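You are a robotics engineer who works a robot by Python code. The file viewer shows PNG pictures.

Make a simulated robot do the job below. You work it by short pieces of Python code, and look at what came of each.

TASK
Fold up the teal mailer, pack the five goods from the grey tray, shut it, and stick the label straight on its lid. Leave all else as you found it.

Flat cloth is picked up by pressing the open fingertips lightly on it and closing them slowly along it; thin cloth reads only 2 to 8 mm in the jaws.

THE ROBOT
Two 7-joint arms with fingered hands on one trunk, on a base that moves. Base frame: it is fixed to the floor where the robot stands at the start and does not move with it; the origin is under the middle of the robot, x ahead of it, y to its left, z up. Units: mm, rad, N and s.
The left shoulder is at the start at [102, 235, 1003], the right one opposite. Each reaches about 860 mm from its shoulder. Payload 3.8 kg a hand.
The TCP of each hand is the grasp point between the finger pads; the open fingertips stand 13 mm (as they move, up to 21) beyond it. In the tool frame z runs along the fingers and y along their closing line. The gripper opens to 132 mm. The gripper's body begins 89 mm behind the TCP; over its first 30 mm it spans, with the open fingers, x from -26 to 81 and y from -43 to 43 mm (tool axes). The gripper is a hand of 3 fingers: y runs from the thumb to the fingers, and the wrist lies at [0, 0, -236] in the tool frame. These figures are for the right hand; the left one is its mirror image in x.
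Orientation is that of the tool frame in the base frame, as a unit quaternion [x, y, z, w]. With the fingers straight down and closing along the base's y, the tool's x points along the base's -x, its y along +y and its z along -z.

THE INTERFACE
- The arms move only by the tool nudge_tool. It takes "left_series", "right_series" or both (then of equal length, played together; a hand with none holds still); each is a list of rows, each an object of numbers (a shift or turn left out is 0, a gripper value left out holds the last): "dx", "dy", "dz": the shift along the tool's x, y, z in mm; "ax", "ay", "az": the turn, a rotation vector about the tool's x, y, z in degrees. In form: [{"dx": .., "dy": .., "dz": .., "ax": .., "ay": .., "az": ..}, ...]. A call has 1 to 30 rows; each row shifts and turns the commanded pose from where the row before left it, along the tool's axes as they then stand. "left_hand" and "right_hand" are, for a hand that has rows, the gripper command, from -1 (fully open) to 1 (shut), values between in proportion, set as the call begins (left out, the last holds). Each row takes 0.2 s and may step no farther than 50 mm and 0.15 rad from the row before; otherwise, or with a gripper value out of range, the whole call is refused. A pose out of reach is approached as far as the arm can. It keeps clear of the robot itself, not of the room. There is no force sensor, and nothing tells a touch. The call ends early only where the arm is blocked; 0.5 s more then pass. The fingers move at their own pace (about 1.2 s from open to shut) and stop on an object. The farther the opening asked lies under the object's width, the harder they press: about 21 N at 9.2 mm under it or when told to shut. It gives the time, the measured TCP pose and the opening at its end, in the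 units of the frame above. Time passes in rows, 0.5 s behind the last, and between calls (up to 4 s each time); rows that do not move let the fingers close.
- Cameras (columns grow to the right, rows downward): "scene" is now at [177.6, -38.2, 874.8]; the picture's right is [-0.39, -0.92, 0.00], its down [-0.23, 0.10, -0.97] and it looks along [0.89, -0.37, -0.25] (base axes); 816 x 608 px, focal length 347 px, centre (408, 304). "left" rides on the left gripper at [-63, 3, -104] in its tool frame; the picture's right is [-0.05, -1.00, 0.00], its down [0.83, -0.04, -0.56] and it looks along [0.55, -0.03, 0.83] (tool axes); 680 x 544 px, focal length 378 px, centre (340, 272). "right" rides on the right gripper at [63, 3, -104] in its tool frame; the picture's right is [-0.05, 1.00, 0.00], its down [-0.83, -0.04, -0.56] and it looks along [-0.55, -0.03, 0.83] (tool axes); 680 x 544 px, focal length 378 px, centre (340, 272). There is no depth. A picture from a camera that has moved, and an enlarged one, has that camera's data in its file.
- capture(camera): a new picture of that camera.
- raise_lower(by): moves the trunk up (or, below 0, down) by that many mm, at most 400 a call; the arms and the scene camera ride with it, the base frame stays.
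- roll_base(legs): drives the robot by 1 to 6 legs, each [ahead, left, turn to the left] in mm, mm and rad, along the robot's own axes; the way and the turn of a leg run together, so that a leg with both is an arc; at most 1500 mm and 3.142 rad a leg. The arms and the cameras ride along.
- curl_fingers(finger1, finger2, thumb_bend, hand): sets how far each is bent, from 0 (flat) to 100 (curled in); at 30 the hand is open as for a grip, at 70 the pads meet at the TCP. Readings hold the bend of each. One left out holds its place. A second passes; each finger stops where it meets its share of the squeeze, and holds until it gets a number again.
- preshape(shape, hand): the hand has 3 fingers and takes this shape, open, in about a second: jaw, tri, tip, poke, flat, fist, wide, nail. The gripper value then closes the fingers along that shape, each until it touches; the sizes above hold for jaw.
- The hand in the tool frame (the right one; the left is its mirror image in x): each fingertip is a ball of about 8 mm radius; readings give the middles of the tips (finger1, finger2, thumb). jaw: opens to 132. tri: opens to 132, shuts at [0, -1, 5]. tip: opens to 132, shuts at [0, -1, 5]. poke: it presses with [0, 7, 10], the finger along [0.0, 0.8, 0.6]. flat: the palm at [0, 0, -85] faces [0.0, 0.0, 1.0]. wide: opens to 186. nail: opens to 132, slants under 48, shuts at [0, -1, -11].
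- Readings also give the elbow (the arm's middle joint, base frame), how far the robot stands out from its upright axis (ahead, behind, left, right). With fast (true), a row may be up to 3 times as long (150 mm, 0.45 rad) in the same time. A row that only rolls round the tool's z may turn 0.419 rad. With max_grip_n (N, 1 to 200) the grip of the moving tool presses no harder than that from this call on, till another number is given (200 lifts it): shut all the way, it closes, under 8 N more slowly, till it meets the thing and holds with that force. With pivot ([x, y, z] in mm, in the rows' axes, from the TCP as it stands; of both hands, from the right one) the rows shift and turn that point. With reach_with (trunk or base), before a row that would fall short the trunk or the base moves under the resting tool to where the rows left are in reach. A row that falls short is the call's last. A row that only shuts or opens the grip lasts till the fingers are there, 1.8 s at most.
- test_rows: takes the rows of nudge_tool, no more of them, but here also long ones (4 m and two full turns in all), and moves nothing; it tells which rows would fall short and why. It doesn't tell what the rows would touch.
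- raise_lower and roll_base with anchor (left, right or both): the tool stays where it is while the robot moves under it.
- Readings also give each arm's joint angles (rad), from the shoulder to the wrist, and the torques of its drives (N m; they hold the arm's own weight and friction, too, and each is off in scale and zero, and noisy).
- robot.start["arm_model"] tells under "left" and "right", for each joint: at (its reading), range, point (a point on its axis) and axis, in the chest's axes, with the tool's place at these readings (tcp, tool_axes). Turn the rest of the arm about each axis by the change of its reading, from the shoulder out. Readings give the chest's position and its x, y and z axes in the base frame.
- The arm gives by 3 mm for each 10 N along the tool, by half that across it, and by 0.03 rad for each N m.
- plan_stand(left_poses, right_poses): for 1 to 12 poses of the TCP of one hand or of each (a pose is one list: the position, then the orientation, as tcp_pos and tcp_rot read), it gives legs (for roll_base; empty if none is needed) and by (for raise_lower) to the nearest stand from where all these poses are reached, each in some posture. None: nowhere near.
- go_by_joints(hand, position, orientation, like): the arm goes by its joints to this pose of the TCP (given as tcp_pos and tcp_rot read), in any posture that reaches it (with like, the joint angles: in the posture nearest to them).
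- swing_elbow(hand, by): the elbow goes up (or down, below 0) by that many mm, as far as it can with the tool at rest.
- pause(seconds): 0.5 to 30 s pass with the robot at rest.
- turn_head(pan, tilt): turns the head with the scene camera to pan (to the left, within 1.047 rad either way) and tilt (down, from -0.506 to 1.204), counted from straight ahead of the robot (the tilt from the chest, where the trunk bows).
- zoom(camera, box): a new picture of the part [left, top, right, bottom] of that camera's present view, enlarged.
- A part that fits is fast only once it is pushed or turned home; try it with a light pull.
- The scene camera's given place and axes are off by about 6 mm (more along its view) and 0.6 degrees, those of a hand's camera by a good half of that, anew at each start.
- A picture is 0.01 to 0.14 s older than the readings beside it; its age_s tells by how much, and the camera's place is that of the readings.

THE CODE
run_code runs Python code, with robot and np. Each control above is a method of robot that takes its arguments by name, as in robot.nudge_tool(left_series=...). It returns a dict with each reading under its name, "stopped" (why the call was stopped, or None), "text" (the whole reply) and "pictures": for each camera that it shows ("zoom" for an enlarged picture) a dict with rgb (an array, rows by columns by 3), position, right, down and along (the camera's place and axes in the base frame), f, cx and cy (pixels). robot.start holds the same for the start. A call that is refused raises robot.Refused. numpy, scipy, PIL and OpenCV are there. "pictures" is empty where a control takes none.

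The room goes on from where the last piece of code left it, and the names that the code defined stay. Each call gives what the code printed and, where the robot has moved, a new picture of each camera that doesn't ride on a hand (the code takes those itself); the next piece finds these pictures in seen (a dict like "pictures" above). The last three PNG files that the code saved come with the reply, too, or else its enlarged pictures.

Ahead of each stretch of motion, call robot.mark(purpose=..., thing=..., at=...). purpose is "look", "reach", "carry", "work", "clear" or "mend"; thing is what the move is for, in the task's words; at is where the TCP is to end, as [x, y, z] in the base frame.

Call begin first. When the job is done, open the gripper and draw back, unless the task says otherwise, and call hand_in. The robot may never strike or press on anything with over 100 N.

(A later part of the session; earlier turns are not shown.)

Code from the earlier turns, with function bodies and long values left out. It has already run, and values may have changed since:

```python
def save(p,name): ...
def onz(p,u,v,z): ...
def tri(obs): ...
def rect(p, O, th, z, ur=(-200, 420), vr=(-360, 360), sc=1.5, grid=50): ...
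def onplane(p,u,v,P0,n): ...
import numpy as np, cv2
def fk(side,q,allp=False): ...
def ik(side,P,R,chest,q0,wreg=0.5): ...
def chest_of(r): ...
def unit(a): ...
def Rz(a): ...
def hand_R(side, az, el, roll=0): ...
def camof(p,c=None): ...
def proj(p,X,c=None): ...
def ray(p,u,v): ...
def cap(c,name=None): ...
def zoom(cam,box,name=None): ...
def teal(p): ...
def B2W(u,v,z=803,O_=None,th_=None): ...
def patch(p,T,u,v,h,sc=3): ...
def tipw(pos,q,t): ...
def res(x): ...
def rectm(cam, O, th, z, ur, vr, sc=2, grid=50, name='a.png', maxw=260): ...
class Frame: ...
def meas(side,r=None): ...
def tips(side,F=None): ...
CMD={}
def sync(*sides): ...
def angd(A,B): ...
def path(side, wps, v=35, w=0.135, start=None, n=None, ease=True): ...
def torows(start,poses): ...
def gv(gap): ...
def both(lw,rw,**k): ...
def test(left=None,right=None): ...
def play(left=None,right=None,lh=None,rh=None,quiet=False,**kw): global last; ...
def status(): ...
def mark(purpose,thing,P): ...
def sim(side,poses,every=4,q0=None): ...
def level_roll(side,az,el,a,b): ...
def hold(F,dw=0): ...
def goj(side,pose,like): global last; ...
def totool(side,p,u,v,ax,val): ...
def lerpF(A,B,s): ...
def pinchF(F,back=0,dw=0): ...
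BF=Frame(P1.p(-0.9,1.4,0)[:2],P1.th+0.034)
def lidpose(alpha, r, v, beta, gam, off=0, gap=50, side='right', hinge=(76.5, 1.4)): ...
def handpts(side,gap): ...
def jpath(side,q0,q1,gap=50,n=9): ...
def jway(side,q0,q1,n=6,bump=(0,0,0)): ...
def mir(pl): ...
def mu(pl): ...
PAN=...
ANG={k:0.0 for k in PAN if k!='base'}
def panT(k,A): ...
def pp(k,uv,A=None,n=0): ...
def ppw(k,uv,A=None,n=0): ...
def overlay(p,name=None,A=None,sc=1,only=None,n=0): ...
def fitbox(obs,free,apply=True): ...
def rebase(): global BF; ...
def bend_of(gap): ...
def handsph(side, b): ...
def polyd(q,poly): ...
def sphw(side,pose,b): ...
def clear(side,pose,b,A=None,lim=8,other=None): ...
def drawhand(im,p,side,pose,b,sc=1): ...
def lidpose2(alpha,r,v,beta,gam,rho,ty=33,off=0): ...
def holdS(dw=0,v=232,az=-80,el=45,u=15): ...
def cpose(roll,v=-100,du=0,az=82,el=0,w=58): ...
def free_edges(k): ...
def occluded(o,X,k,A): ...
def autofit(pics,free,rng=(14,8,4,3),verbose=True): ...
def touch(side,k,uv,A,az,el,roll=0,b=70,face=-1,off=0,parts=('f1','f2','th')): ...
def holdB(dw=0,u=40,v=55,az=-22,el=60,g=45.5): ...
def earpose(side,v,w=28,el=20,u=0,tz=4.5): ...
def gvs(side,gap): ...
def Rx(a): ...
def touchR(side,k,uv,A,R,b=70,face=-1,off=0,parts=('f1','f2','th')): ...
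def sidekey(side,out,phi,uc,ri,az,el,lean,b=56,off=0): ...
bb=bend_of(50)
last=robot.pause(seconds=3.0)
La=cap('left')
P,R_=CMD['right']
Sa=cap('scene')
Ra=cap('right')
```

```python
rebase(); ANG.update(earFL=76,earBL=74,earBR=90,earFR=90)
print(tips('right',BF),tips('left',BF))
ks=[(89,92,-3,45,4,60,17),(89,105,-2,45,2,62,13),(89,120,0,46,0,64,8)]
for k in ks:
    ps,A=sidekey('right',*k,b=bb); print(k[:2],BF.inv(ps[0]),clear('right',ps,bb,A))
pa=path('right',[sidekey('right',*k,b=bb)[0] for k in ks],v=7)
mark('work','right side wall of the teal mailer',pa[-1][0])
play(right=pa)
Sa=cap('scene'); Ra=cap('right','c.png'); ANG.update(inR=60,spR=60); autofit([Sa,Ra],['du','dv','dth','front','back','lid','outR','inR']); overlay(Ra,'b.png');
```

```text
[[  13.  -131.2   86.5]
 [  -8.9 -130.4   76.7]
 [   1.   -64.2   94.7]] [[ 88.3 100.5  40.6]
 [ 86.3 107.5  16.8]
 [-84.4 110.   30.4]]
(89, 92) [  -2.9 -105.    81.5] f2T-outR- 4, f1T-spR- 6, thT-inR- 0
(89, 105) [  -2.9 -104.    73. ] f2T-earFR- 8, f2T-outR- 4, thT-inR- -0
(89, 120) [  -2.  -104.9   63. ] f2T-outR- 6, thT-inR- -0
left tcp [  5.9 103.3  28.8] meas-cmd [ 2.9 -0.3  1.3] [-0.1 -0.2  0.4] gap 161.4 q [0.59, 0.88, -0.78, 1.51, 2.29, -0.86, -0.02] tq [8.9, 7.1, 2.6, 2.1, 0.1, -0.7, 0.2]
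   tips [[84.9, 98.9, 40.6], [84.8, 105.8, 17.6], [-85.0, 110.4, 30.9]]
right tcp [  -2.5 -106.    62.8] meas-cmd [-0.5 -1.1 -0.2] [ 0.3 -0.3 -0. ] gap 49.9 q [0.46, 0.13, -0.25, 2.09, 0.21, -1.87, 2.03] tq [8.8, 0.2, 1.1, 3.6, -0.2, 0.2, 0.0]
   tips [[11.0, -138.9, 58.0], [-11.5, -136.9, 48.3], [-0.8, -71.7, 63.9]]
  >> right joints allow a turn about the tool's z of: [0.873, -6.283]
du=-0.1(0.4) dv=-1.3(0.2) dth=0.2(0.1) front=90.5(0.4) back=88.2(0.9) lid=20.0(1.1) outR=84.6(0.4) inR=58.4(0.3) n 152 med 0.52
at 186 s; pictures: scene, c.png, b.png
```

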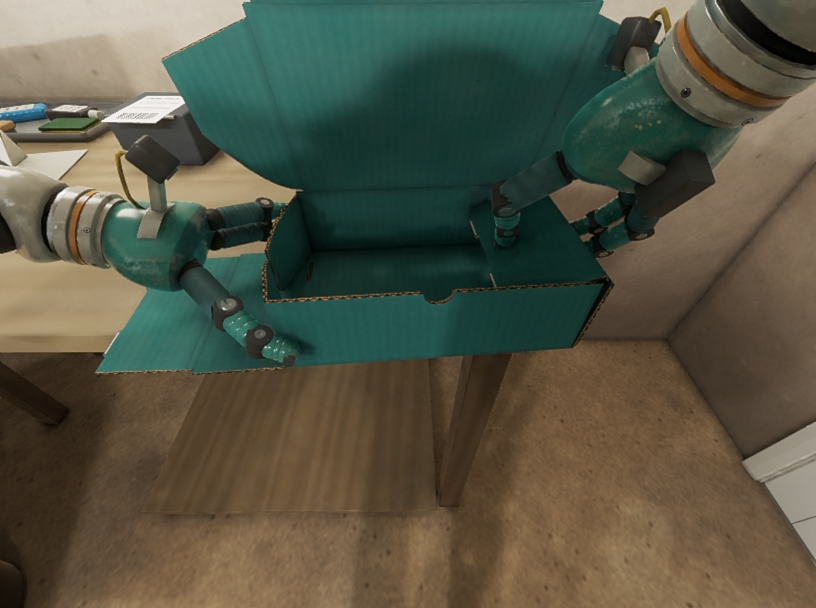

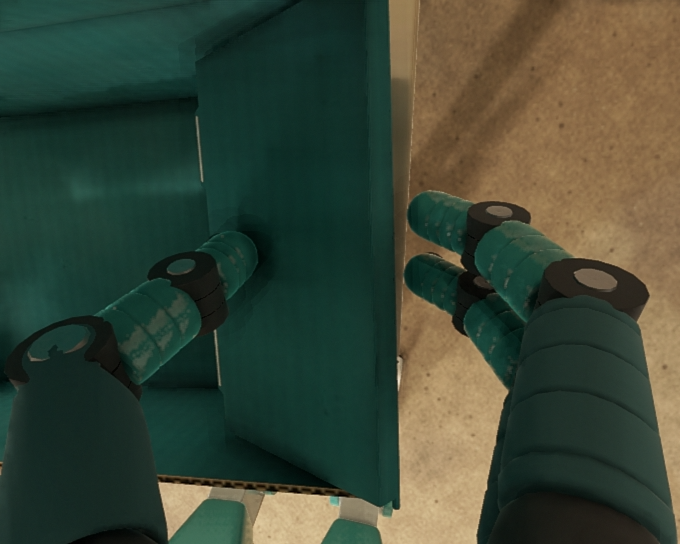

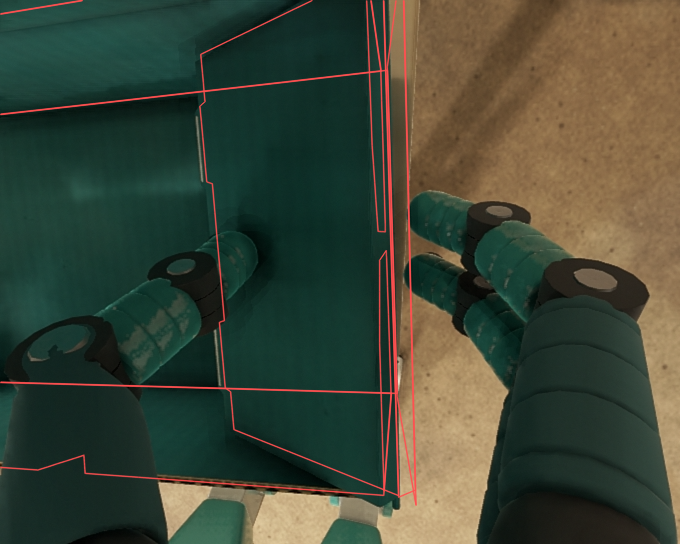

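```python
rebase()
def wallpose(side,v,w,el=66,u=0,lean=0):
    s=1 if side=='left' else -1; R=Rx(-s*lean)@hand_R(side,0,el)
    return BF.p(np.array([u,s*v,w])-R@[0,0,5]),BF.R@R
pa=path('right',[wallpose('right',102,46,65,0,3),wallpose('right',104,33)],v=7)
play(right=pa,quiet=True)
Ra=cap('right','c.png')
play(right=path('right',[wallpose('right',113,31)],v=1.3)+[wallpose('right',113,31)]*3,rh=1,max_grip_n=200); print(last['right_fingertips'],last['right_bend'])
Sa=cap('scene'); Ra=cap('right','b.png'); La=cap('left','a.png')
```

```text
left tcp [  5.7 107.6  29.3] meas-cmd [2.3 2.6 1.8] [-0.  -0.2  0.3] gap 158.7 q [0.59, 0.88, -0.78, 1.51, 2.3, -0.87, -0.02] tq [9.9, 5.4, 2.7, 4.0, 0.4, -0.3, 0.1]
   tips [[84.6, 103.0, 40.7], [85.4, 108.9, 16.9], [-85.7, 116.1, 31.9]]
right tcp [  -0.5 -114.5   34. ] meas-cmd [ 1.5 -1.5 -1.6] [ 0.   0.3 -0. ] gap 14.0 q [0.48, 0.17, -0.35, 2.01, 0.13, -1.87, 2.02] tq [10.8, -2.2, -0.2, 5.2, 0.8, 1.1, 0.0]
   tips [[13.0, -123.9, 35.0], [-9.9, -125.0, 25.3], [-0.2, -100.8, 32.2]]
  >> right joints allow a turn about the tool's z of: [1.047, -6.283]
[[12.8, 9.4, 4.5], [-12.1, 10.5, 4.2], [-0.5, -13.7, 1.8]] [69.0, 69.0, 65.0]
at 191 s; pictures: scene, c.png, b.png, a.png
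```

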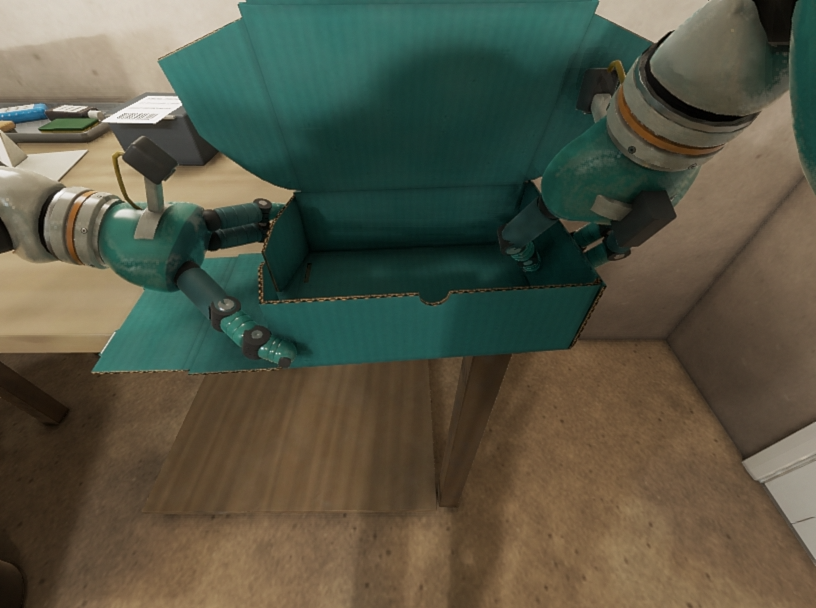

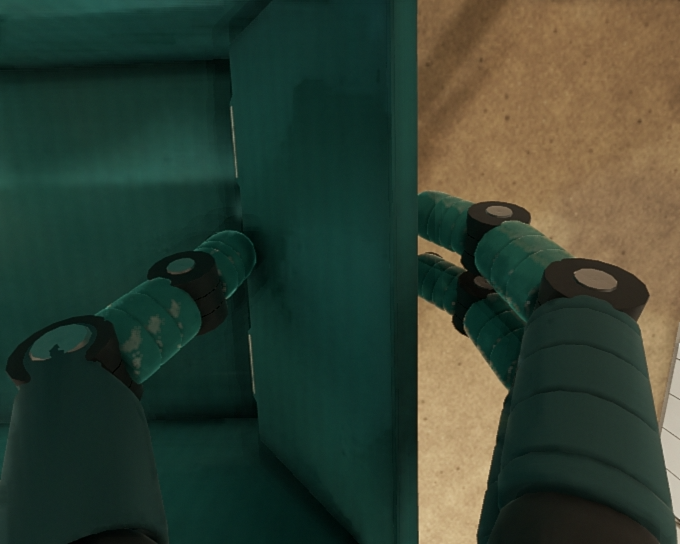

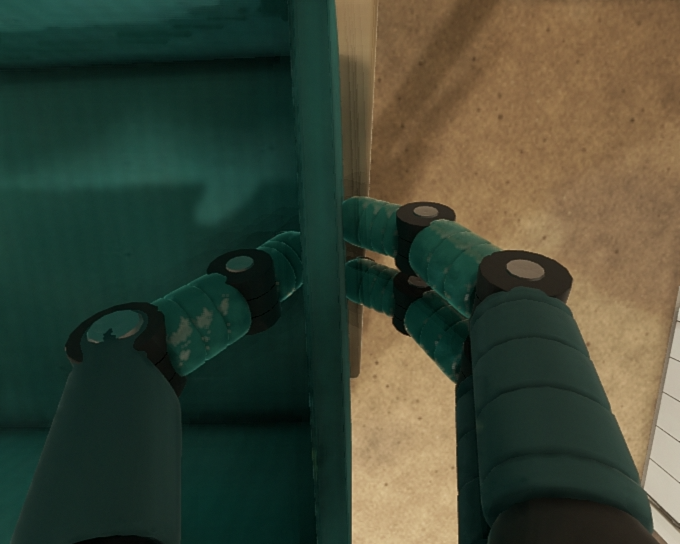

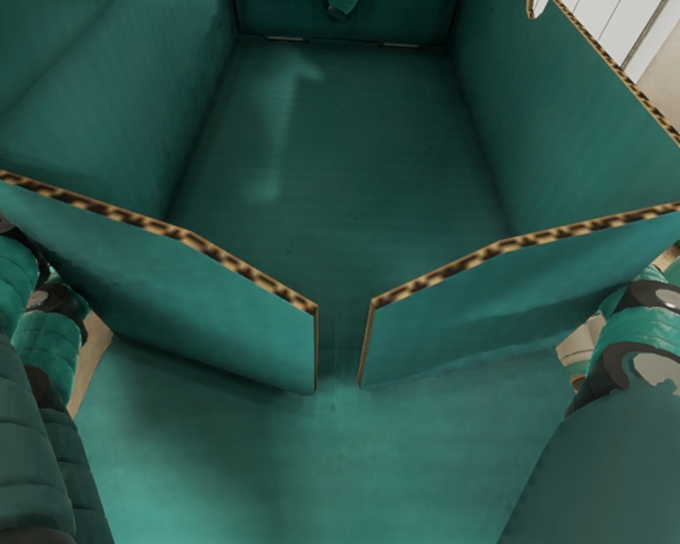

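```python
print(last['text'][-400:])
z=zoom('left',[230,0,460,110],'z1.png')
z=zoom('scene',[480,170,640,360],'z2.png')
ANG.update(outR=90,spR=85,inR=90); autofit([Sa],['du','dv','dth','front','back','lid','pitch','rollb','dw'])
```

```text
1, 0.04]
right_elbow: [29.2, -444.9, 889.5]
right joints allow a turn about the tool's z of: [1.047, -6.283]
trunk travel left (down, up): [-480.0, 1.0]
robot x, y, heading: [-45.9, -144.3, -0.262]
stands out: [524.0, 280.0, 537.0, 337.0]
chest position: [-59.8, -142.1, 1183.9]
chest axes: [[0.9579, -0.2583, -0.1252], [0.2603, 0.9655, 0.0], [0.1208, -0.0326, 0.9921]]
head pan, tilt: [0.002, 0.799]
du=-0.9(0.4) dv=2.6(0.4) dth=-0.4(0.2) front=90.9(0.9) back=88.3(0.6) lid=20.1(0.8) pitch=-0.3(0.3) rollb=-0.1(0.1) dw=0.4(0.5) n 132 med 0.48
at 191 s; pictures: z1.png, z2.png
```

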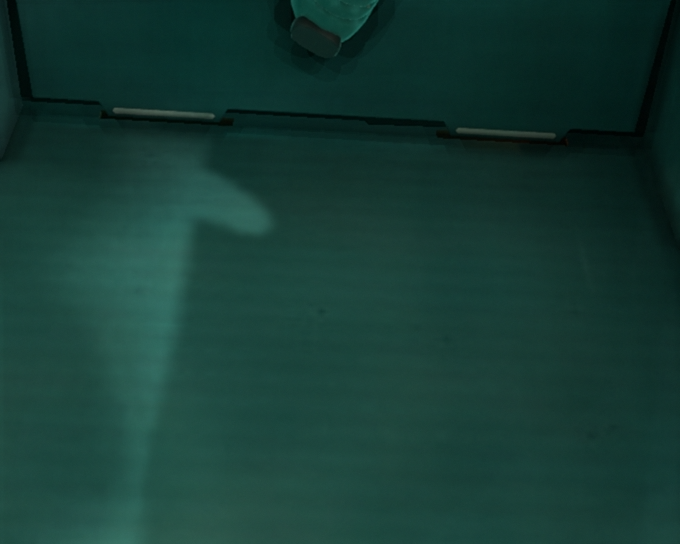

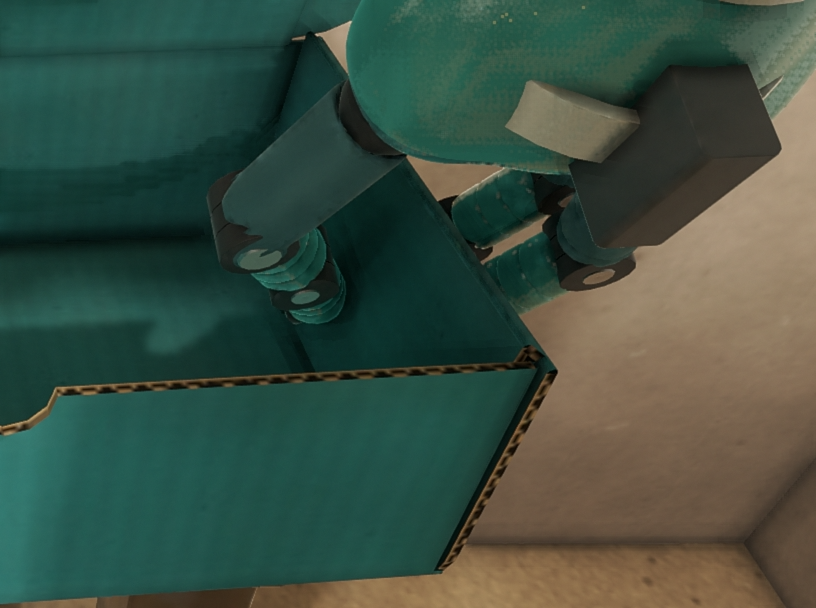

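```python
ANG.update(pitch=0,rollb=0,dw=0)
P,R_=CMD['right']
play(right=path('right',[(P+[0,0,-11],R_)],v=3)); print(last['right_fingertips'],last['right_bend'])
z=zoom('left',[230,0,460,110],'z1.png')
```

```text
left tcp [  5.5 107.4  29.1] meas-cmd [2.1 2.5 1.6] [-0.  -0.2  0.5] gap 159.6 q [0.59, 0.88, -0.78, 1.5, 2.3, -0.87, -0.03] tq [8.0, 5.5, 2.2, 3.7, 0.1, -0.6, 0.2]
   tips [[84.9, 101.7, 40.4], [85.2, 109.1, 16.7], [-86.0, 114.9, 31.2]]
right tcp [   0.6 -114.6   31.9] meas-cmd [ 2.7 -1.6  7.3] [ 0.1 -0.6  0.1] gap 15.7 q [0.47, 0.17, -0.35, 2.01, 0.12, -1.85, 2.02] tq [2.9, -3.1, -3.1, 0.0, 2.1, -0.6, 0.1]
   tips [[12.2, -124.8, 34.8], [-8.9, -124.7, 24.0], [0.9, -102.4, 31.1]]
  >> right joints allow a turn about the tool's z of: [1.047, -6.283]
[[11.7, 10.2, 2.1], [-12.0, 10.0, 3.2], [-0.1, -12.2, 0.9]] [70.0, 70.0, 65.0]
at 192 s; pictures: scene, z1.png
```

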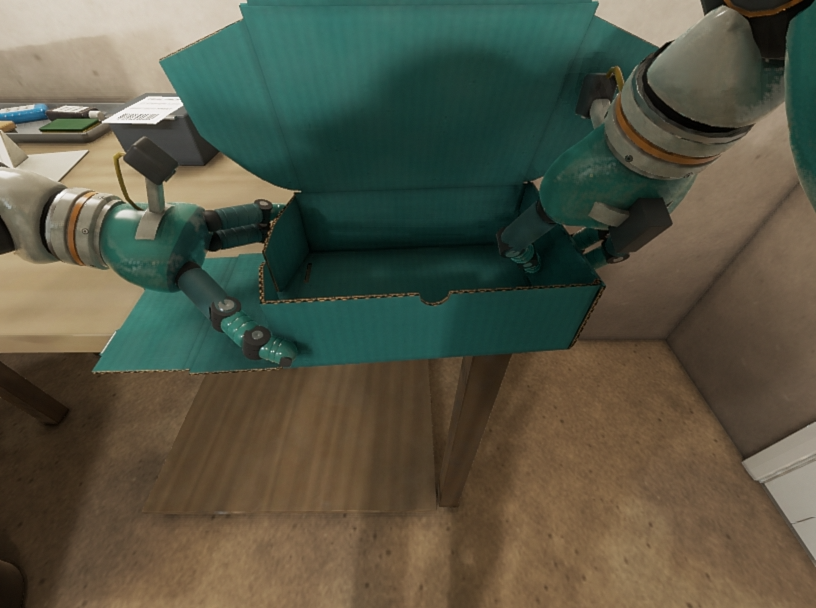

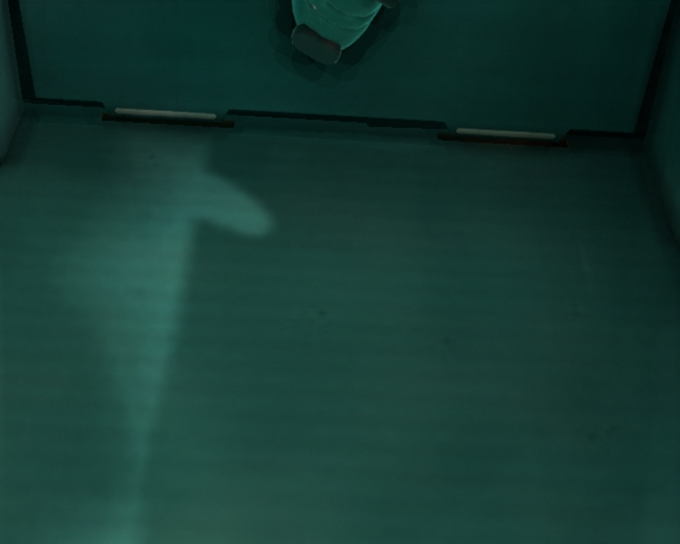

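```python
ANG.update(du=-0.9,dv=2.6,dth=-0.4); rebase(); ANG.update(outR=90,spR=62,inR=118)
for el,w,u in((52,21,35),(48,23,38),(45,26,42),(45,22,42)):
    print(el,w,clear('right',wallpose('right',116,w,el,u),67,lim=10))
P,R_=CMD['right']
play(right=path('right',[(P+[0,0,9],R_)],v=5)+[(P+[0,0,9],R_)]*2,rh=gvs('right',26))
z=zoom('left',[230,0,460,110],'z1.png'); Ra=cap('right','b.png')
```

```text
52 21 f2T-base+ 6, f2T-earBR- 2, f1T-outR- -1, block-spR- 5, thT-inR- 2, f2T-table 5
48 23 f2T-base+ 7, block-front+ 5, block-earFR+ 7, f2T-earBR- 2, f2T-outR- -1, block-spR- 0, block-inR+ 1, f2T-table 6
45 26 f2T-base+ 9, block-front+ 2, block-earFR+ 4, f2T-earBR- 2, f1T-outR- -1, block-spR- -3, block-inR+ -1, f2T-table 9
45 22 f2T-base+ 5, block-front+ -1, block-earFR+ 0, f2T-earBR- 2, block-outR+ -3, block-spR- -7, block-inR+ -5, f2T-table 5
left tcp [  5.5 103.3  29.3] meas-cmd [1.9 0.9 1.8] [-0.1 -0.2  0.4] gap 158.1 q [0.59, 0.88, -0.78, 1.51, 2.29, -0.86, -0.02] tq [9.0, 6.6, 3.5, 3.1, 0.5, -0.4, 0.1]
   tips [[85.3, 98.6, 40.6], [85.1, 105.5, 16.8], [-86.1, 110.2, 31.5]]
right tcp [   1.5 -114.4   33.3] meas-cmd [ 1.9  1.2 -0.3] [0.5 0.  0.2] gap 26.1 q [0.48, 0.16, -0.35, 2.01, 0.13, -1.87, 2.02] tq [9.6, -1.0, 0.9, 5.2, 0.2, 0.9, -0.0]
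   tips [[14.5, -131.1, 34.7], [-7.6, -131.7, 25.2], [1.8, -96.2, 32.9]]
  >> right joints allow a turn about the tool's z of: [1.047, -6.283]
at 194 s; pictures: scene, z1.png, b.png
```

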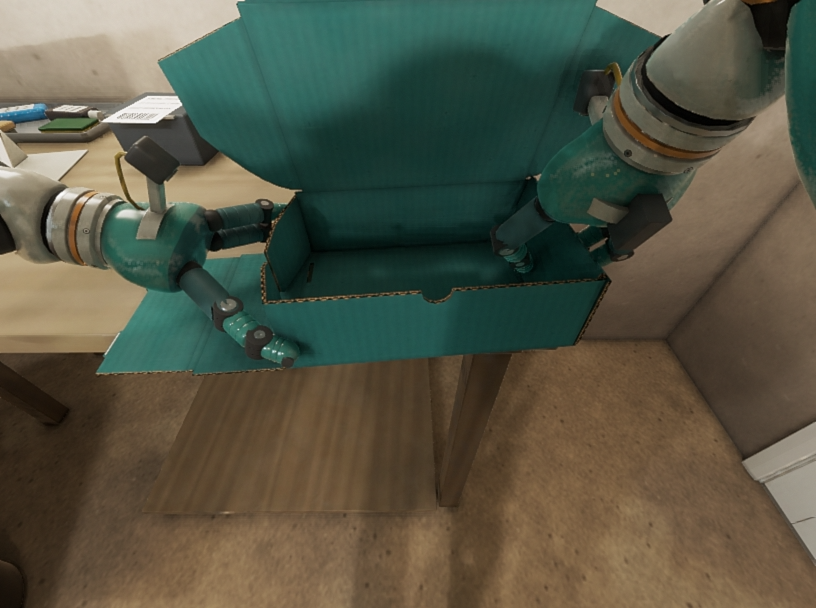

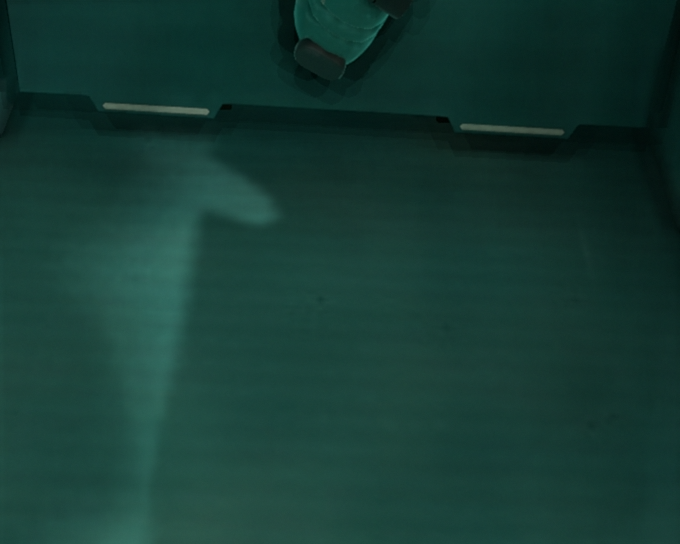

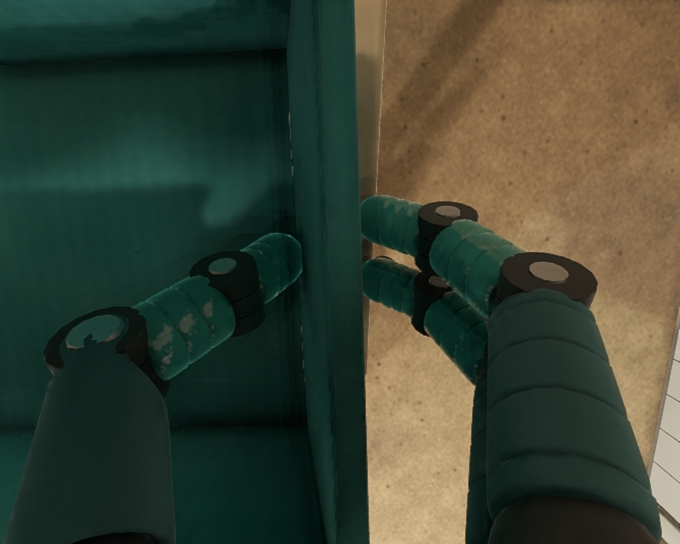

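```python
play(right=path('right',[wallpose('right',115,20,60,1)],v=5,w=0.05),quiet=True)
play(right=[CMD['right']]*6,rh=1,max_grip_n=12)
z=zoom('left',[230,0,460,110],'z1.png')
play(right=path('right',[wallpose('right',115,20,50,1)],w=0.04))
z=zoom('left',[230,0,460,110],'z2.png'); z=zoom('scene',[480,170,700,360],'z3.png')
```

```text
left tcp [  5.3 103.7  29.1] meas-cmd [1.7 1.3 1.6] [ 0.  -0.1  0.3] gap 157.7 q [0.59, 0.88, -0.78, 1.51, 2.29, -0.87, -0.02] tq [10.0, 5.3, 3.0, 3.2, 0.4, -0.4, 0.1]
   tips [[86.1, 99.8, 41.3], [84.9, 105.7, 16.6], [-86.3, 110.8, 31.4]]
right tcp [  -0.7 -115.7   24.3] meas-cmd [ 0.8 -0.7 -0. ] [ 0.1 -0.3 -0.1] gap 17.9 q [0.39, 0.18, -0.39, 2.06, 0.05, -1.74, 2.04] tq [8.4, -2.9, -1.2, 4.8, 1.2, 1.0, -0.0]
   tips [[12.4, -129.0, 27.8], [-9.2, -129.3, 14.8], [-0.0, -101.9, 23.2]]
  >> right joints allow a turn about the tool's z of: [0.873, -6.283]
left tcp [  5.1 103.1  29.4] meas-cmd [1.5 0.7 1.9] [-0.1 -0.1  0.2] gap 157.6 q [0.6, 0.88, -0.78, 1.51, 2.29, -0.87, -0.02] tq [9.9, 5.6, 3.1, 3.1, 0.5, -0.3, 0.1]
   tips [[85.1, 98.6, 41.1], [84.7, 105.0, 16.9], [-86.7, 110.0, 31.5]]
right tcp [  -0.5 -116.2   23.2] meas-cmd [ 1.7 -1.2 -0.6] [ 0.2 -0.  -0.2] gap 17.4 q [0.29, 0.22, -0.46, 2.13, -0.07, -1.54, 2.09] tq [6.9, -2.4, -2.3, 5.3, 1.4, 1.0, 0.1]
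   tips [[11.9, -130.0, 26.9], [-7.2, -130.9, 13.0], [-0.0, -104.1, 22.3]]
  >> right joints allow a turn about the tool's z of: [0.873, -6.283]
at 199 s; pictures: scene, z1.png, z2.png, z3.png
```

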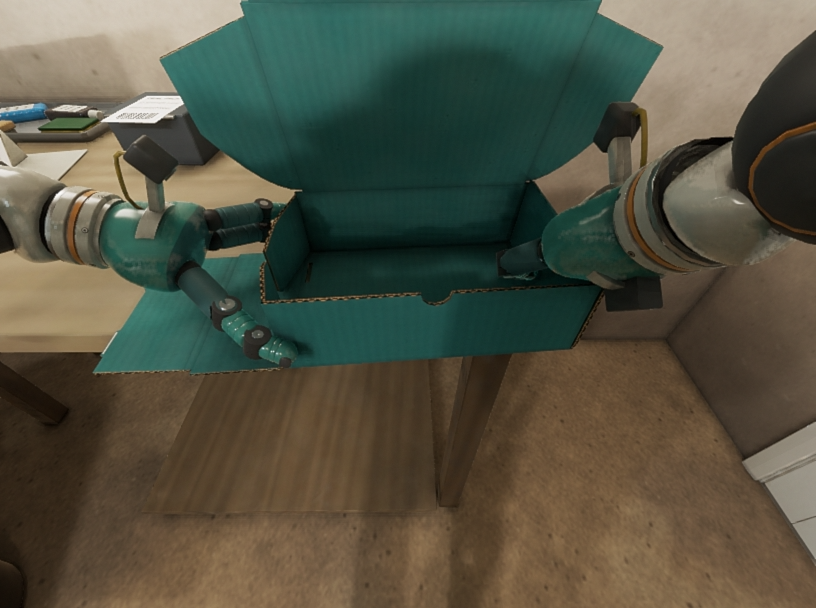

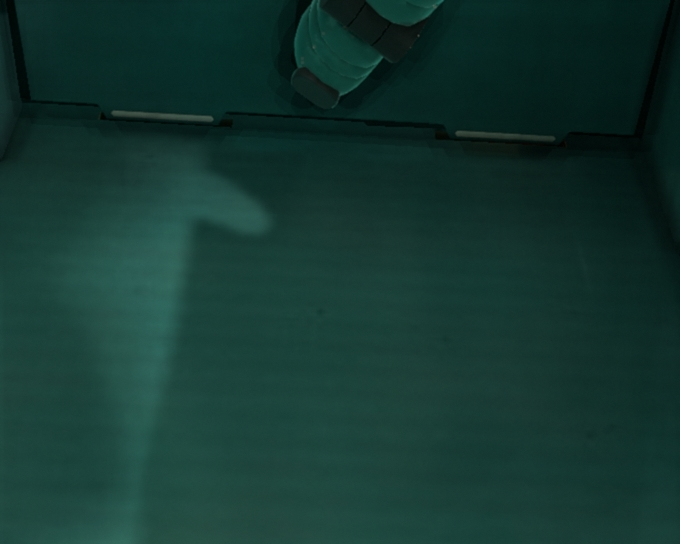

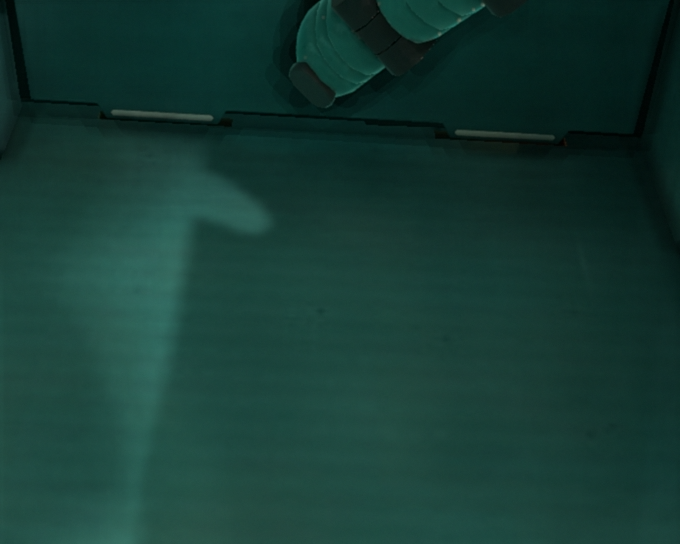

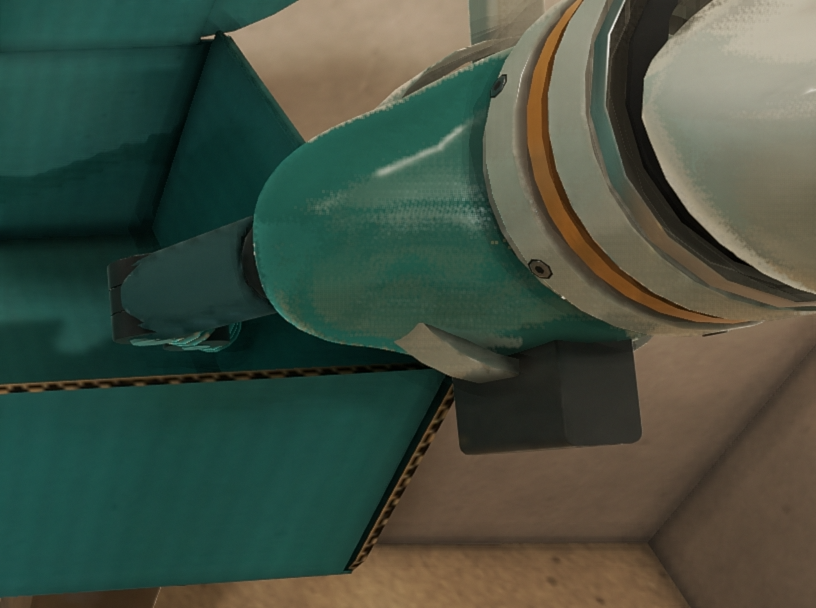

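```python
play(right=[CMD['right']]*3+path('right',[wallpose('right',115,20,44,1)],w=0.03),rh=1,max_grip_n=200)
z=zoom('left',[230,0,460,110],'z2.png'); z=zoom('scene',[480,170,700,360],'z3.png')
```

```text
left tcp [  5.  103.6  29.3] meas-cmd [1.4 1.2 1.8] [-0.1 -0.1  0.2] gap 157.6 q [0.59, 0.88, -0.78, 1.51, 2.3, -0.87, -0.02] tq [9.0, 5.7, 3.6, 3.8, 0.5, -0.1, 0.1]
   tips [[85.0, 99.1, 41.0], [84.7, 105.5, 16.8], [-86.8, 110.5, 31.4]]
right tcp [  -1.4 -116.2   23. ] meas-cmd [ 1.2 -1.2 -0.5] [ 0.1  0.7 -0.1] gap 15.1 q [0.23, 0.24, -0.49, 2.15, -0.14, -1.42, 2.11] tq [6.4, -2.6, -2.4, 5.5, 1.4, 1.2, 0.1]
   tips [[10.1, -127.3, 28.4], [-8.4, -127.5, 11.4], [-0.5, -106.7, 23.2]]
  >> right joints allow a turn about the tool's z of: [0.698, -6.283]
at 200 s; pictures: scene, z2.png, z3.png
```

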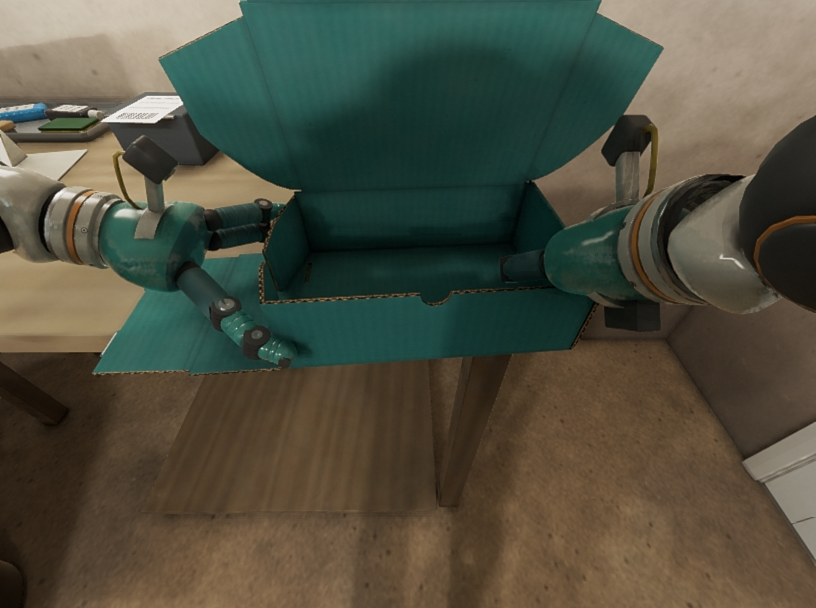

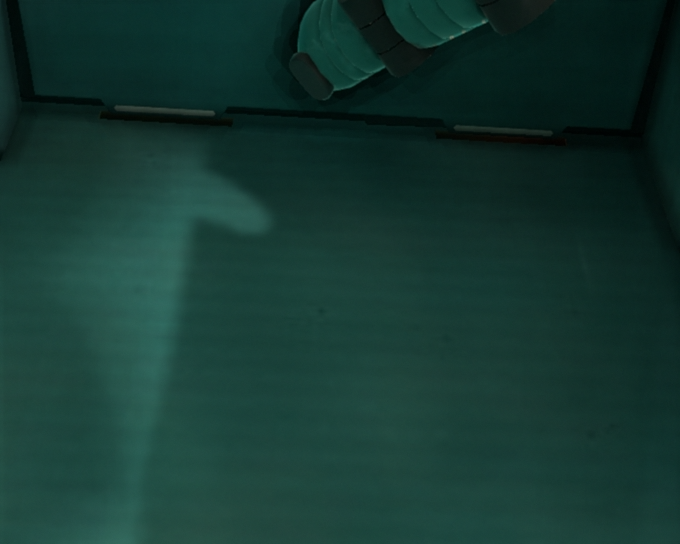

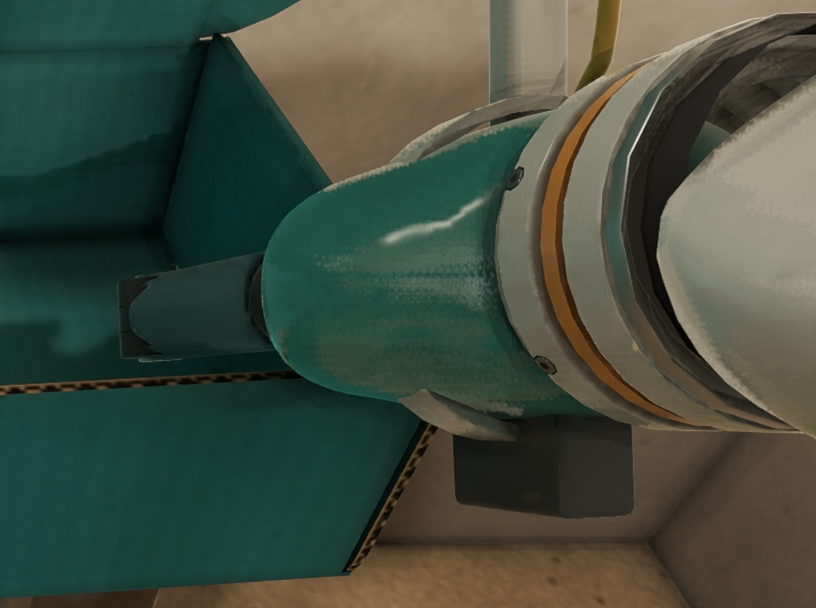

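```python
play(right=path('right',[wallpose('right',115,19.5,39.5,1.5)],w=0.025))
z=zoom('left',[230,0,460,110],'z2.png'); z=zoom('scene',[480,170,700,360],'z3.png')
```

```text
left tcp [  5.  103.6  29.4] meas-cmd [1.4 1.2 1.9] [-0.1 -0.1  0.2] gap 157.6 q [0.6, 0.88, -0.78, 1.51, 2.3, -0.87, -0.02] tq [9.5, 5.8, 3.1, 3.6, 0.6, -0.2, 0.2]
   tips [[85.0, 99.1, 41.1], [84.7, 105.5, 16.9], [-86.8, 110.5, 31.5]]
right tcp [  -1.8 -116.5   23.2] meas-cmd [ 0.6 -1.5  0.5] [-0.1  0.7 -0.5] gap 14.9 q [0.18, 0.25, -0.52, 2.15, -0.21, -1.32, 2.14] tq [5.2, -2.6, -2.9, 4.7, 1.4, 1.4, -0.1]
   tips [[9.3, -127.6, 29.5], [-7.9, -127.7, 11.2], [-0.8, -107.0, 23.4]]
  >> right joints allow a turn about the tool's z of: [0.873, -6.283]
at 201 s; pictures: scene, z2.png, z3.png
```

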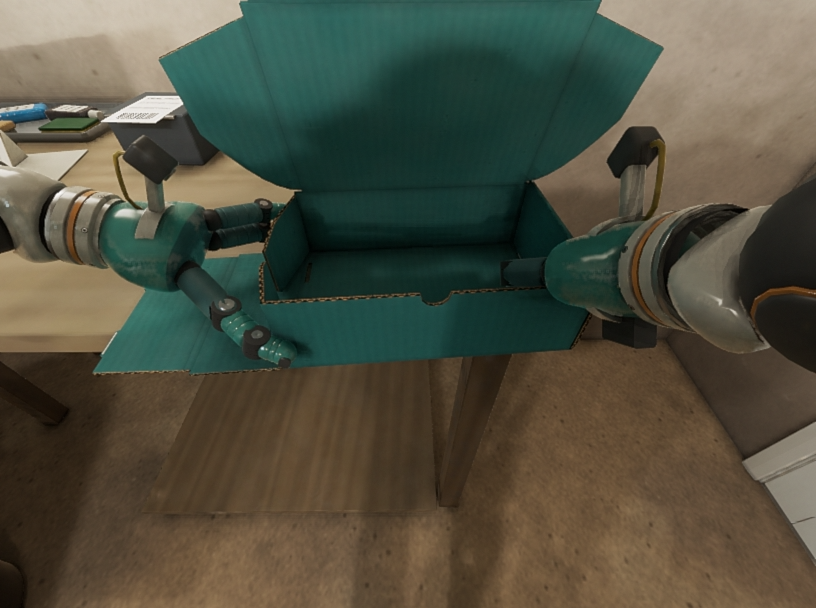

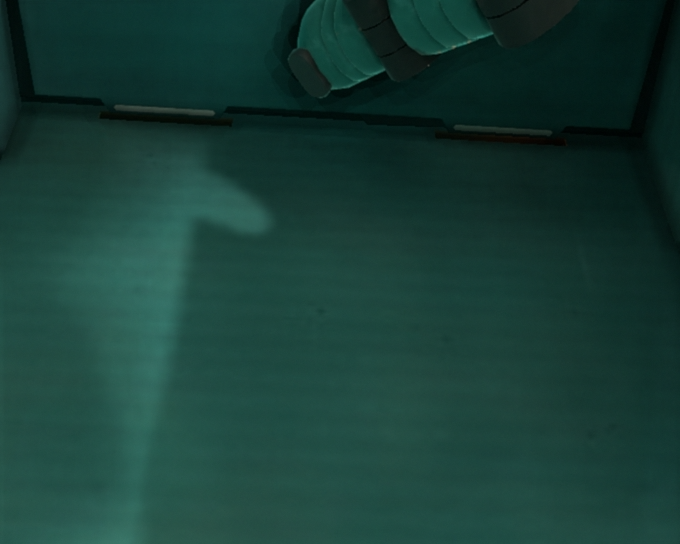

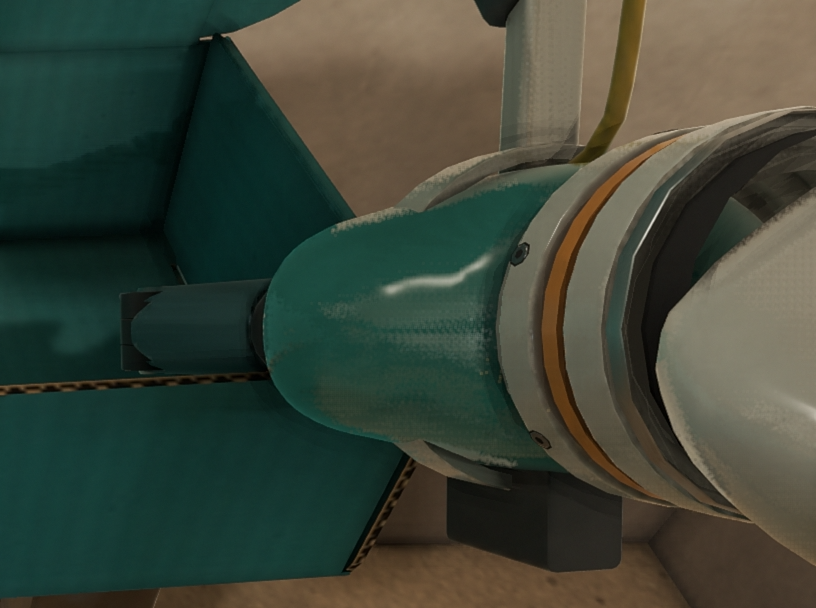

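```python
Sa=cap('scene'); status()
ANG.update(outR=90,spR=62,inR=118,du=0,dv=0,dth=0); autofit([Sa],['du','dv','dth','front','back','lid']); rebase()
def presspose(side,uvw,az,el,roll=0):
    s=1 if side=='right' else -1
    return BF.pose(side,uvw,az,el,roll,tip=(-12*s,8,6))
for az,el,u in((-55,35,20),(-60,30,15),(-65,30,10),(-50,40,20)):
    ps=presspose('left',(u,-115,89),az,el); q,e,_=ik('left',*ps,chest_of(last),np.array(last['left_joint angles']))
    print(az,el,u,[round(float(a),2) for a in q],round(e,1),clear('left',ps,70,lim=15,other=(meas('right'),67)))
print(tips('right',BF))
```

```text
left tcp [  5.  103.6  29.4] meas-cmd [1.4 1.2 1.9] [-0.1 -0.1  0.2] gap 157.6 q [0.6, 0.88, -0.78, 1.51, 2.3, -0.87, -0.02] tq [9.5, 5.8, 3.1, 3.6, 0.6, -0.2, 0.2]
   tips [[85.0, 99.1, 41.1], [84.7, 105.5, 16.9], [-86.8, 110.5, 31.5]]
right tcp [  -1.8 -116.5   23.2] meas-cmd [ 0.6 -1.5  0.5] [-0.1  0.7 -0.5] gap 14.9 q [0.18, 0.25, -0.52, 2.15, -0.21, -1.32, 2.14] tq [5.2, -2.6, -2.9, 4.7, 1.4, 1.4, -0.1]
   tips [[9.3, -127.6, 29.5], [-7.9, -127.7, 11.2], [-0.8, -107.0, 23.4]]
  >> right joints allow a turn about the tool's z of: [0.873, -6.283]
du=-0.5(0.4) dv=-1.0(0.2) dth=0.3(0.1) front=90.2(0.4) back=88.1(0.6) lid=19.1(0.8) n 137 med 0.50
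-55 35 20 [2.27, 0.09, -2.53, 1.87, 2.84, 0.76, 1.46] 0.0 f2T-earBR+ 13, f2T-outR+ 6, f2T-spR- 2, f2T-inR+ 4, thP-OTHERcam -12
-60 30 15 [1.9, 0.45, -2.18, 1.9, 2.84, 0.69, 0.81] 0.0 f2T-outR+ 6, f2T-spR- 2, f2T-inR+ 4, thP-OTHERcam -4
-65 30 10 [1.77, 0.56, -2.03, 1.89, 2.84, 0.55, 0.58] 0.0 f2T-outR+ 6, f2T-spR- 2, f2T-inR+ 4, thP-OTHERcam -4
-50 40 20 [2.34, 0.05, -2.55, 1.84, 2.84, 0.62, 1.6] 11.3 f2T-earBR+ 13, f2T-outR+ 6, f2T-spR- 2, f2T-inR+ 4, thP-OTHERcam -20
[[   9.2 -126.6   29.5]
 [  -7.9 -126.7   11.2]
 [  -0.8 -105.9   23.4]]
at 201 s; pictures: none, as the robot has not moved
```

```python
def mind(side,pose,b,A=None,skip=(),other=None):
    A={**ANG,**(A or{})}; W,r,nm=sphw(side,pose,b); X=BF.inv(W); best=(1e9,'')
    for k in PAN:
        if k in skip: continue
        R,t=panT(k,A); Y=(X-t)@R; d=np.hypot(polyd(Y[:,:2],PAN[k][3]),np.maximum(abs(Y[:,2])-1.4,0))-r; i=d.argmin(); best=min(best,(round(float(d[i]),1),nm[i]+'-'+k))
    if other is not None:
        W2,r2,n2=sphw('left' if side=='right' else'right',*other); d=np.linalg.norm(W[:,None]-W2,axis=-1)-r[:,None]-r2; i,j=np.unravel_index(d.argmin(),d.shape); best=min(best,(round(float(d[i,j]),1),nm[i]+'-O'+n2[j]))
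    return best
res_=[]
for az in(-85,-78,-70,-62):
  for el in(15,25,35):
    for roll in(-30,0,30):
      for u in(10,25,40):
        ps=presspose('left',(u,-115,89),az,el,roll); res_.append((mind('left',ps,70,skip=('spR','inR','outR','earBR','earFR'),other=(meas('right'),67)),az,el,roll,u))
for m,az,el,roll,u in sorted(res_,reverse=True)[:12]:
    ps=presspose('left',(u,-115,89),az,el,roll); q,e,_=ik('left',*ps,chest_of(last),np.array([0.7,0.6,-0.8,1.7,1.3,-0.8,0.9]))
    print(m,az,el,roll,u,[round(float(a),2) for a in q],round(e,1))
```

```text
(10.4, 'thP-Opalm') -70 15 0 25 [0.56, 0.31, -0.65, 1.75, 0.97, -0.6, 1.12] 0.0
(9.2, 'thP-OthP') -62 15 30 40 [0.52, 0.27, -0.68, 1.77, 0.65, -0.57, 0.87] 0.0
(8.3, 'thP-Opalm') -62 15 0 25 [0.43, 0.16, -0.56, 1.81, 0.67, -0.68, 1.23] 0.0
(7.9, 'thP-OthP') -78 25 30 25 [0.8, 0.48, -0.84, 1.72, 1.14, -0.65, 0.7] 0.0
(7.7, 'thP-Opalm') -85 15 0 10 [0.67, 0.39, -0.69, 1.62, 1.53, -0.69, 0.67] 0.0
(7.6, 'thP-Opalm') -70 35 30 25 [0.84, 0.41, -0.83, 1.8, 0.8, -0.91, 1.08] 0.0
(7.5, 'wrist-lid') -85 25 0 10 [0.79, 0.44, -0.77, 1.67, 1.33, -0.76, 0.98] 0.0
(6.8, 'f2P-lid') -62 25 30 40 [0.64, 0.3, -0.72, 1.81, 0.57, -0.79, 1.07] 0.0
(6.5, 'f2P-lid') -78 35 30 25 [0.91, 0.47, -0.87, 1.72, 1.05, -0.84, 0.87] 0.0
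(5.8, 'thP-Ocam') -70 25 0 25 [0.65, 0.31, -0.66, 1.78, 0.83, -0.82, 1.34] 0.0
(5.8, 'f1P-lid') -78 15 0 25 [0.67, 0.4, -0.72, 1.66, 1.35, -0.57, 0.87] 0.0
(5.1, 'thP-OthP') -70 25 30 25 [0.7, 0.4, -0.78, 1.8, 0.81, -0.72, 0.94] 0.0
at 201 s; pictures: none, as the robot has not moved
```

```python
def presspose(side,uvw,az,el,roll=0,b=70):
    R=hand_R(side,az,el,roll); S,nm=handsph(side,[b]*3); idx=[i for i,n in enumerate(nm) if n[2:]=='T']
    X=S[idx,:3]@R.T; t=X[X[:,2].argmin()]
    return BF.p(np.array(uvw,float)-t),BF.R@R
res_=[]
for az in(-80,-70,-60,-50):
  for el in(25,35,45):
    for roll in(-90,-60,45,60,75,90):
      for u in(15,28,40):
        ps=presspose('left',(u,-115,89),az,el,roll); res_.append((mind('left',ps,70,skip=('spR','inR','outR','earBR','earFR'),other=(meas('right'),67)),az,el,roll,u))
for m,az,el,roll,u in sorted(res_,reverse=True)[:12]:
    ps=presspose('left',(u,-115,89),az,el,roll); q,e,_=ik('left',*ps,chest_of(last),np.array([0.7,0.6,-0.8,1.7,1.3,-0.8,0.9]))
    print(m,az,el,roll,u,[round(float(a),2) for a in q],round(e,1),clear('left',ps,70,lim=6))
```

```text
(19.1, 'f2P-lid') -70 35 90 15 [1.03, 0.56, -1.08, 1.8, 0.82, -0.72, 0.28] 0.0 thT-spR- 2, thT-inR+ 4
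(17.1, 'cam-lid') -50 35 -90 15 [0.34, -0.38, -0.28, 1.87, 0.08, -1.29, 2.69] 0.0 f2T-spR- 2, f2T-inR+ 4
(16.3, 'f2P-lid') -60 45 90 15 [1.12, 0.48, -1.09, 1.82, 0.72, -1.02, 0.55] 0.0 thT-spR- 2, thT-inR+ 4
(15.9, 'f2P-lid') -60 25 90 28 [0.81, 0.48, -0.96, 1.84, 0.43, -0.68, 0.46] 0.0 thT-spR- 2, thD-inR- 3
(15.5, 'thP-OthP') -60 35 90 15 [0.96, 0.5, -1.04, 1.87, 0.54, -0.88, 0.54] 0.0 thT-spR- 2, thT-inR+ 4
(14.6, 'thP-lid') -50 25 -90 28 [0.26, -0.38, -0.24, 1.85, 0.23, -1.07, 2.54] 0.0 f2D-spR- 2, f2D-inR- 3
(14.4, 'thP-OthP') -70 25 90 15 [0.91, 0.58, -1.06, 1.81, 0.73, -0.51, 0.25] 0.0 thT-spR- 2, thD-inR- 3
(11.7, 'thP-Ocam') -50 25 -60 15 [0.28, -0.22, -0.4, 1.9, 0.21, -1.04, 2.26] 0.0 f2T-spR- 2, f2D-inR- 3
(11.3, 'block-lid') -70 45 90 15 [1.15, 0.52, -1.1, 1.76, 0.94, -0.9, 0.28] 0.0 thT-spR- 2, thT-inR+ 4
(11.2, 'f2P-lid') -70 35 75 15 [0.98, 0.53, -1.01, 1.8, 0.84, -0.76, 0.46] 0.0 thT-spR- 2, thT-inR+ 4
(11.2, 'f2P-lid') -70 25 90 28 [0.95, 0.58, -1.07, 1.76, 0.78, -0.48, 0.22] 0.0 thT-spR- 2, thD-inR- 3
(11.2, 'f2P-OthP') -50 25 -90 15 [0.22, -0.38, -0.28, 1.89, 0.22, -1.07, 2.55] 0.0 f2D-spR- 2, f2D-inR- 3
at 201 s; pictures: none, as the robot has not moved
```

```python
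PP=lambda dw,v=-115.0: presspose('left',(15,v,89+dw),-70,35,90)
lw=[(*earpose('left',150,32),22),BF.pose('left',(-5,190,75),-88,22,8),BF.pose('left',(-25,130,150),-80,28,45),BF.pose('left',(-10,-20,150),-72,34,85),(*PP(22,-105),28),(*PP(6),12)]
pl=path('left',lw,v=38); print(len(pl))
for i,ps in enumerate(pl): print(i,BF.inv(ps[0]).round(0),mind('left',ps,10 if i<5 else max(70-(12-i)*8,10) if i<12 else 70,other=(meas('right'),67)))
sim('left',pl,5); test(left=pl)
```

```text
19
0 [  4. 114.  28.] (11.1, 'thD-front')
1 [  2. 135.  30.] (20.3, 'f2M-outL')
2 [ -1. 158.  35.] (25.3, 'f2D-outL')
3 [ -5. 187.  67.] (36.5, 'f1T-dustL')
4 [ -6. 188.  91.] (22.9, 'f1T-dustL')
5 [-11. 178. 114.] (7.7, 'f1D-dustL')
6 [-18. 163. 133.] (-9.5, 'f1M-dustL')
7 [-23. 145. 146.] (-6.7, 'f2T-dustL')
8 [-25. 126. 150.] (6.8, 'f2M-dustL')
9 [-24. 101. 150.] (16.7, 'f2M-dustL')
10 [-21.  68. 150.] (18.9, 'f2P-lid')
11 [-18.  32. 150.] (22.8, 'f2P-lid')
12 [-13.  -2. 150.] (25.7, 'f2P-lid')
13 [ -8. -32. 149.] (23.5, 'f2P-lid')
14 [  1. -62. 142.] (17.9, 'f2P-lid')
15 [ 10. -89. 131.] (13.3, 'f2P-lid')
16 [  15. -105.  120.] (12.8, 'f2P-lid')
17 [  16. -113.  110.] (13.7, 'thT-spR')
18 [  15. -115.  105.] (8.4, 'thT-spR')
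0 [0.58, 0.9, -0.77, 1.51, 2.31, -0.89, -0.04] err 0.0 elbow [-235.  489.  197.] wrist [  6. 336. 109.]
5 [0.47, 1.19, -0.59, 1.83, 2.27, -0.83, -0.15] err 0.0 elbow [-274.  554.  264.] wrist [-28. 392. 213.]
10 [0.73, 1.11, -0.78, 2.14, 1.51, -0.62, 0.11] err 0.0 elbow [-217.  524.  272.] wrist [-67. 265. 273.]
15 [0.99, 0.62, -0.97, 1.91, 0.9, -0.81, 0.24] err 0.0 elbow [-133.  379.  224.] wrist [-54.  94. 266.]
18 [0.99, 0.54, -1.01, 1.81, 0.83, -0.77, 0.22] err 0.0 elbow [-133.  353.  212.] wrist [-51.  67. 241.]
left_series every row is in reach
left fingertips at the last pose, as now bent (base frame): [[368.0, -427.0, 972.0], [392.0, -424.0, 970.0], [362.0, -322.0, 836.0]]
at 201 s; pictures: scene
```

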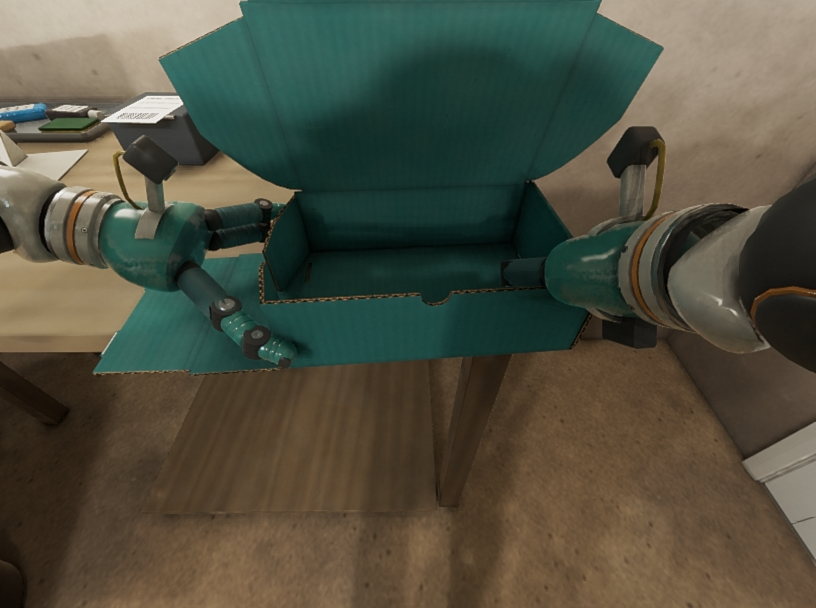

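```python
lw=[(*earpose('left',160,33),24),(*BF.pose('left',(-25,200,75),-88,22,8),20),BF.pose('left',(-45,130,148),-80,28,45),BF.pose('left',(-15,-20,148),-72,34,85),(*PP(22,-105),28),(*PP(6),12)]
pl=path('left',lw,v=38)
mark('reach','top of the right side wall',pl[-1][0])
play(pl[:4],lh=-0.9,quiet=True)
play(pl[4:],lh=1)
La=cap('left','b.png'); Sa=cap('scene'); autofit([Sa],['du','dv','dth','front','back','lid']); Ra=cap('right','c.png')
```

```text
left tcp [  16.  -115.4  104.9] meas-cmd [ 1.1 -0.7 -0.1] [0.1 0.2 0.2] gap 57.7 q [1.02, 0.55, -1.05, 1.81, 0.83, -0.74, 0.26] tq [13.0, 3.4, 5.7, 2.6, -0.0, 0.6, 0.1]
   tips [[12.6, -139.6, 127.6], [35.2, -134.5, 130.2], [9.2, -97.0, 68.2]]
right tcp [  -1.7 -112.4   22.7] meas-cmd [0.6 1.6 0. ] [0.5 0.4 0.2] gap 11.5 q [0.17, 0.25, -0.52, 2.15, -0.2, -1.3, 2.14] tq [4.5, 0.5, 0.7, 3.4, -0.0, 0.3, -0.0]
   tips [[8.9, -121.7, 29.7], [-6.6, -122.3, 11.2], [-0.2, -101.3, 21.7]]
  >> left joints allow a turn about the tool's z of: [6.109, -3.316]
du=-4.3(0.3) dv=4.6(0.2) dth=1.9(0.1) front=90.7(0.3) back=89.2(0.5) lid=16.0(0.7) n 150 med 0.50
at 211 s; pictures: scene, b.png, c.png
```

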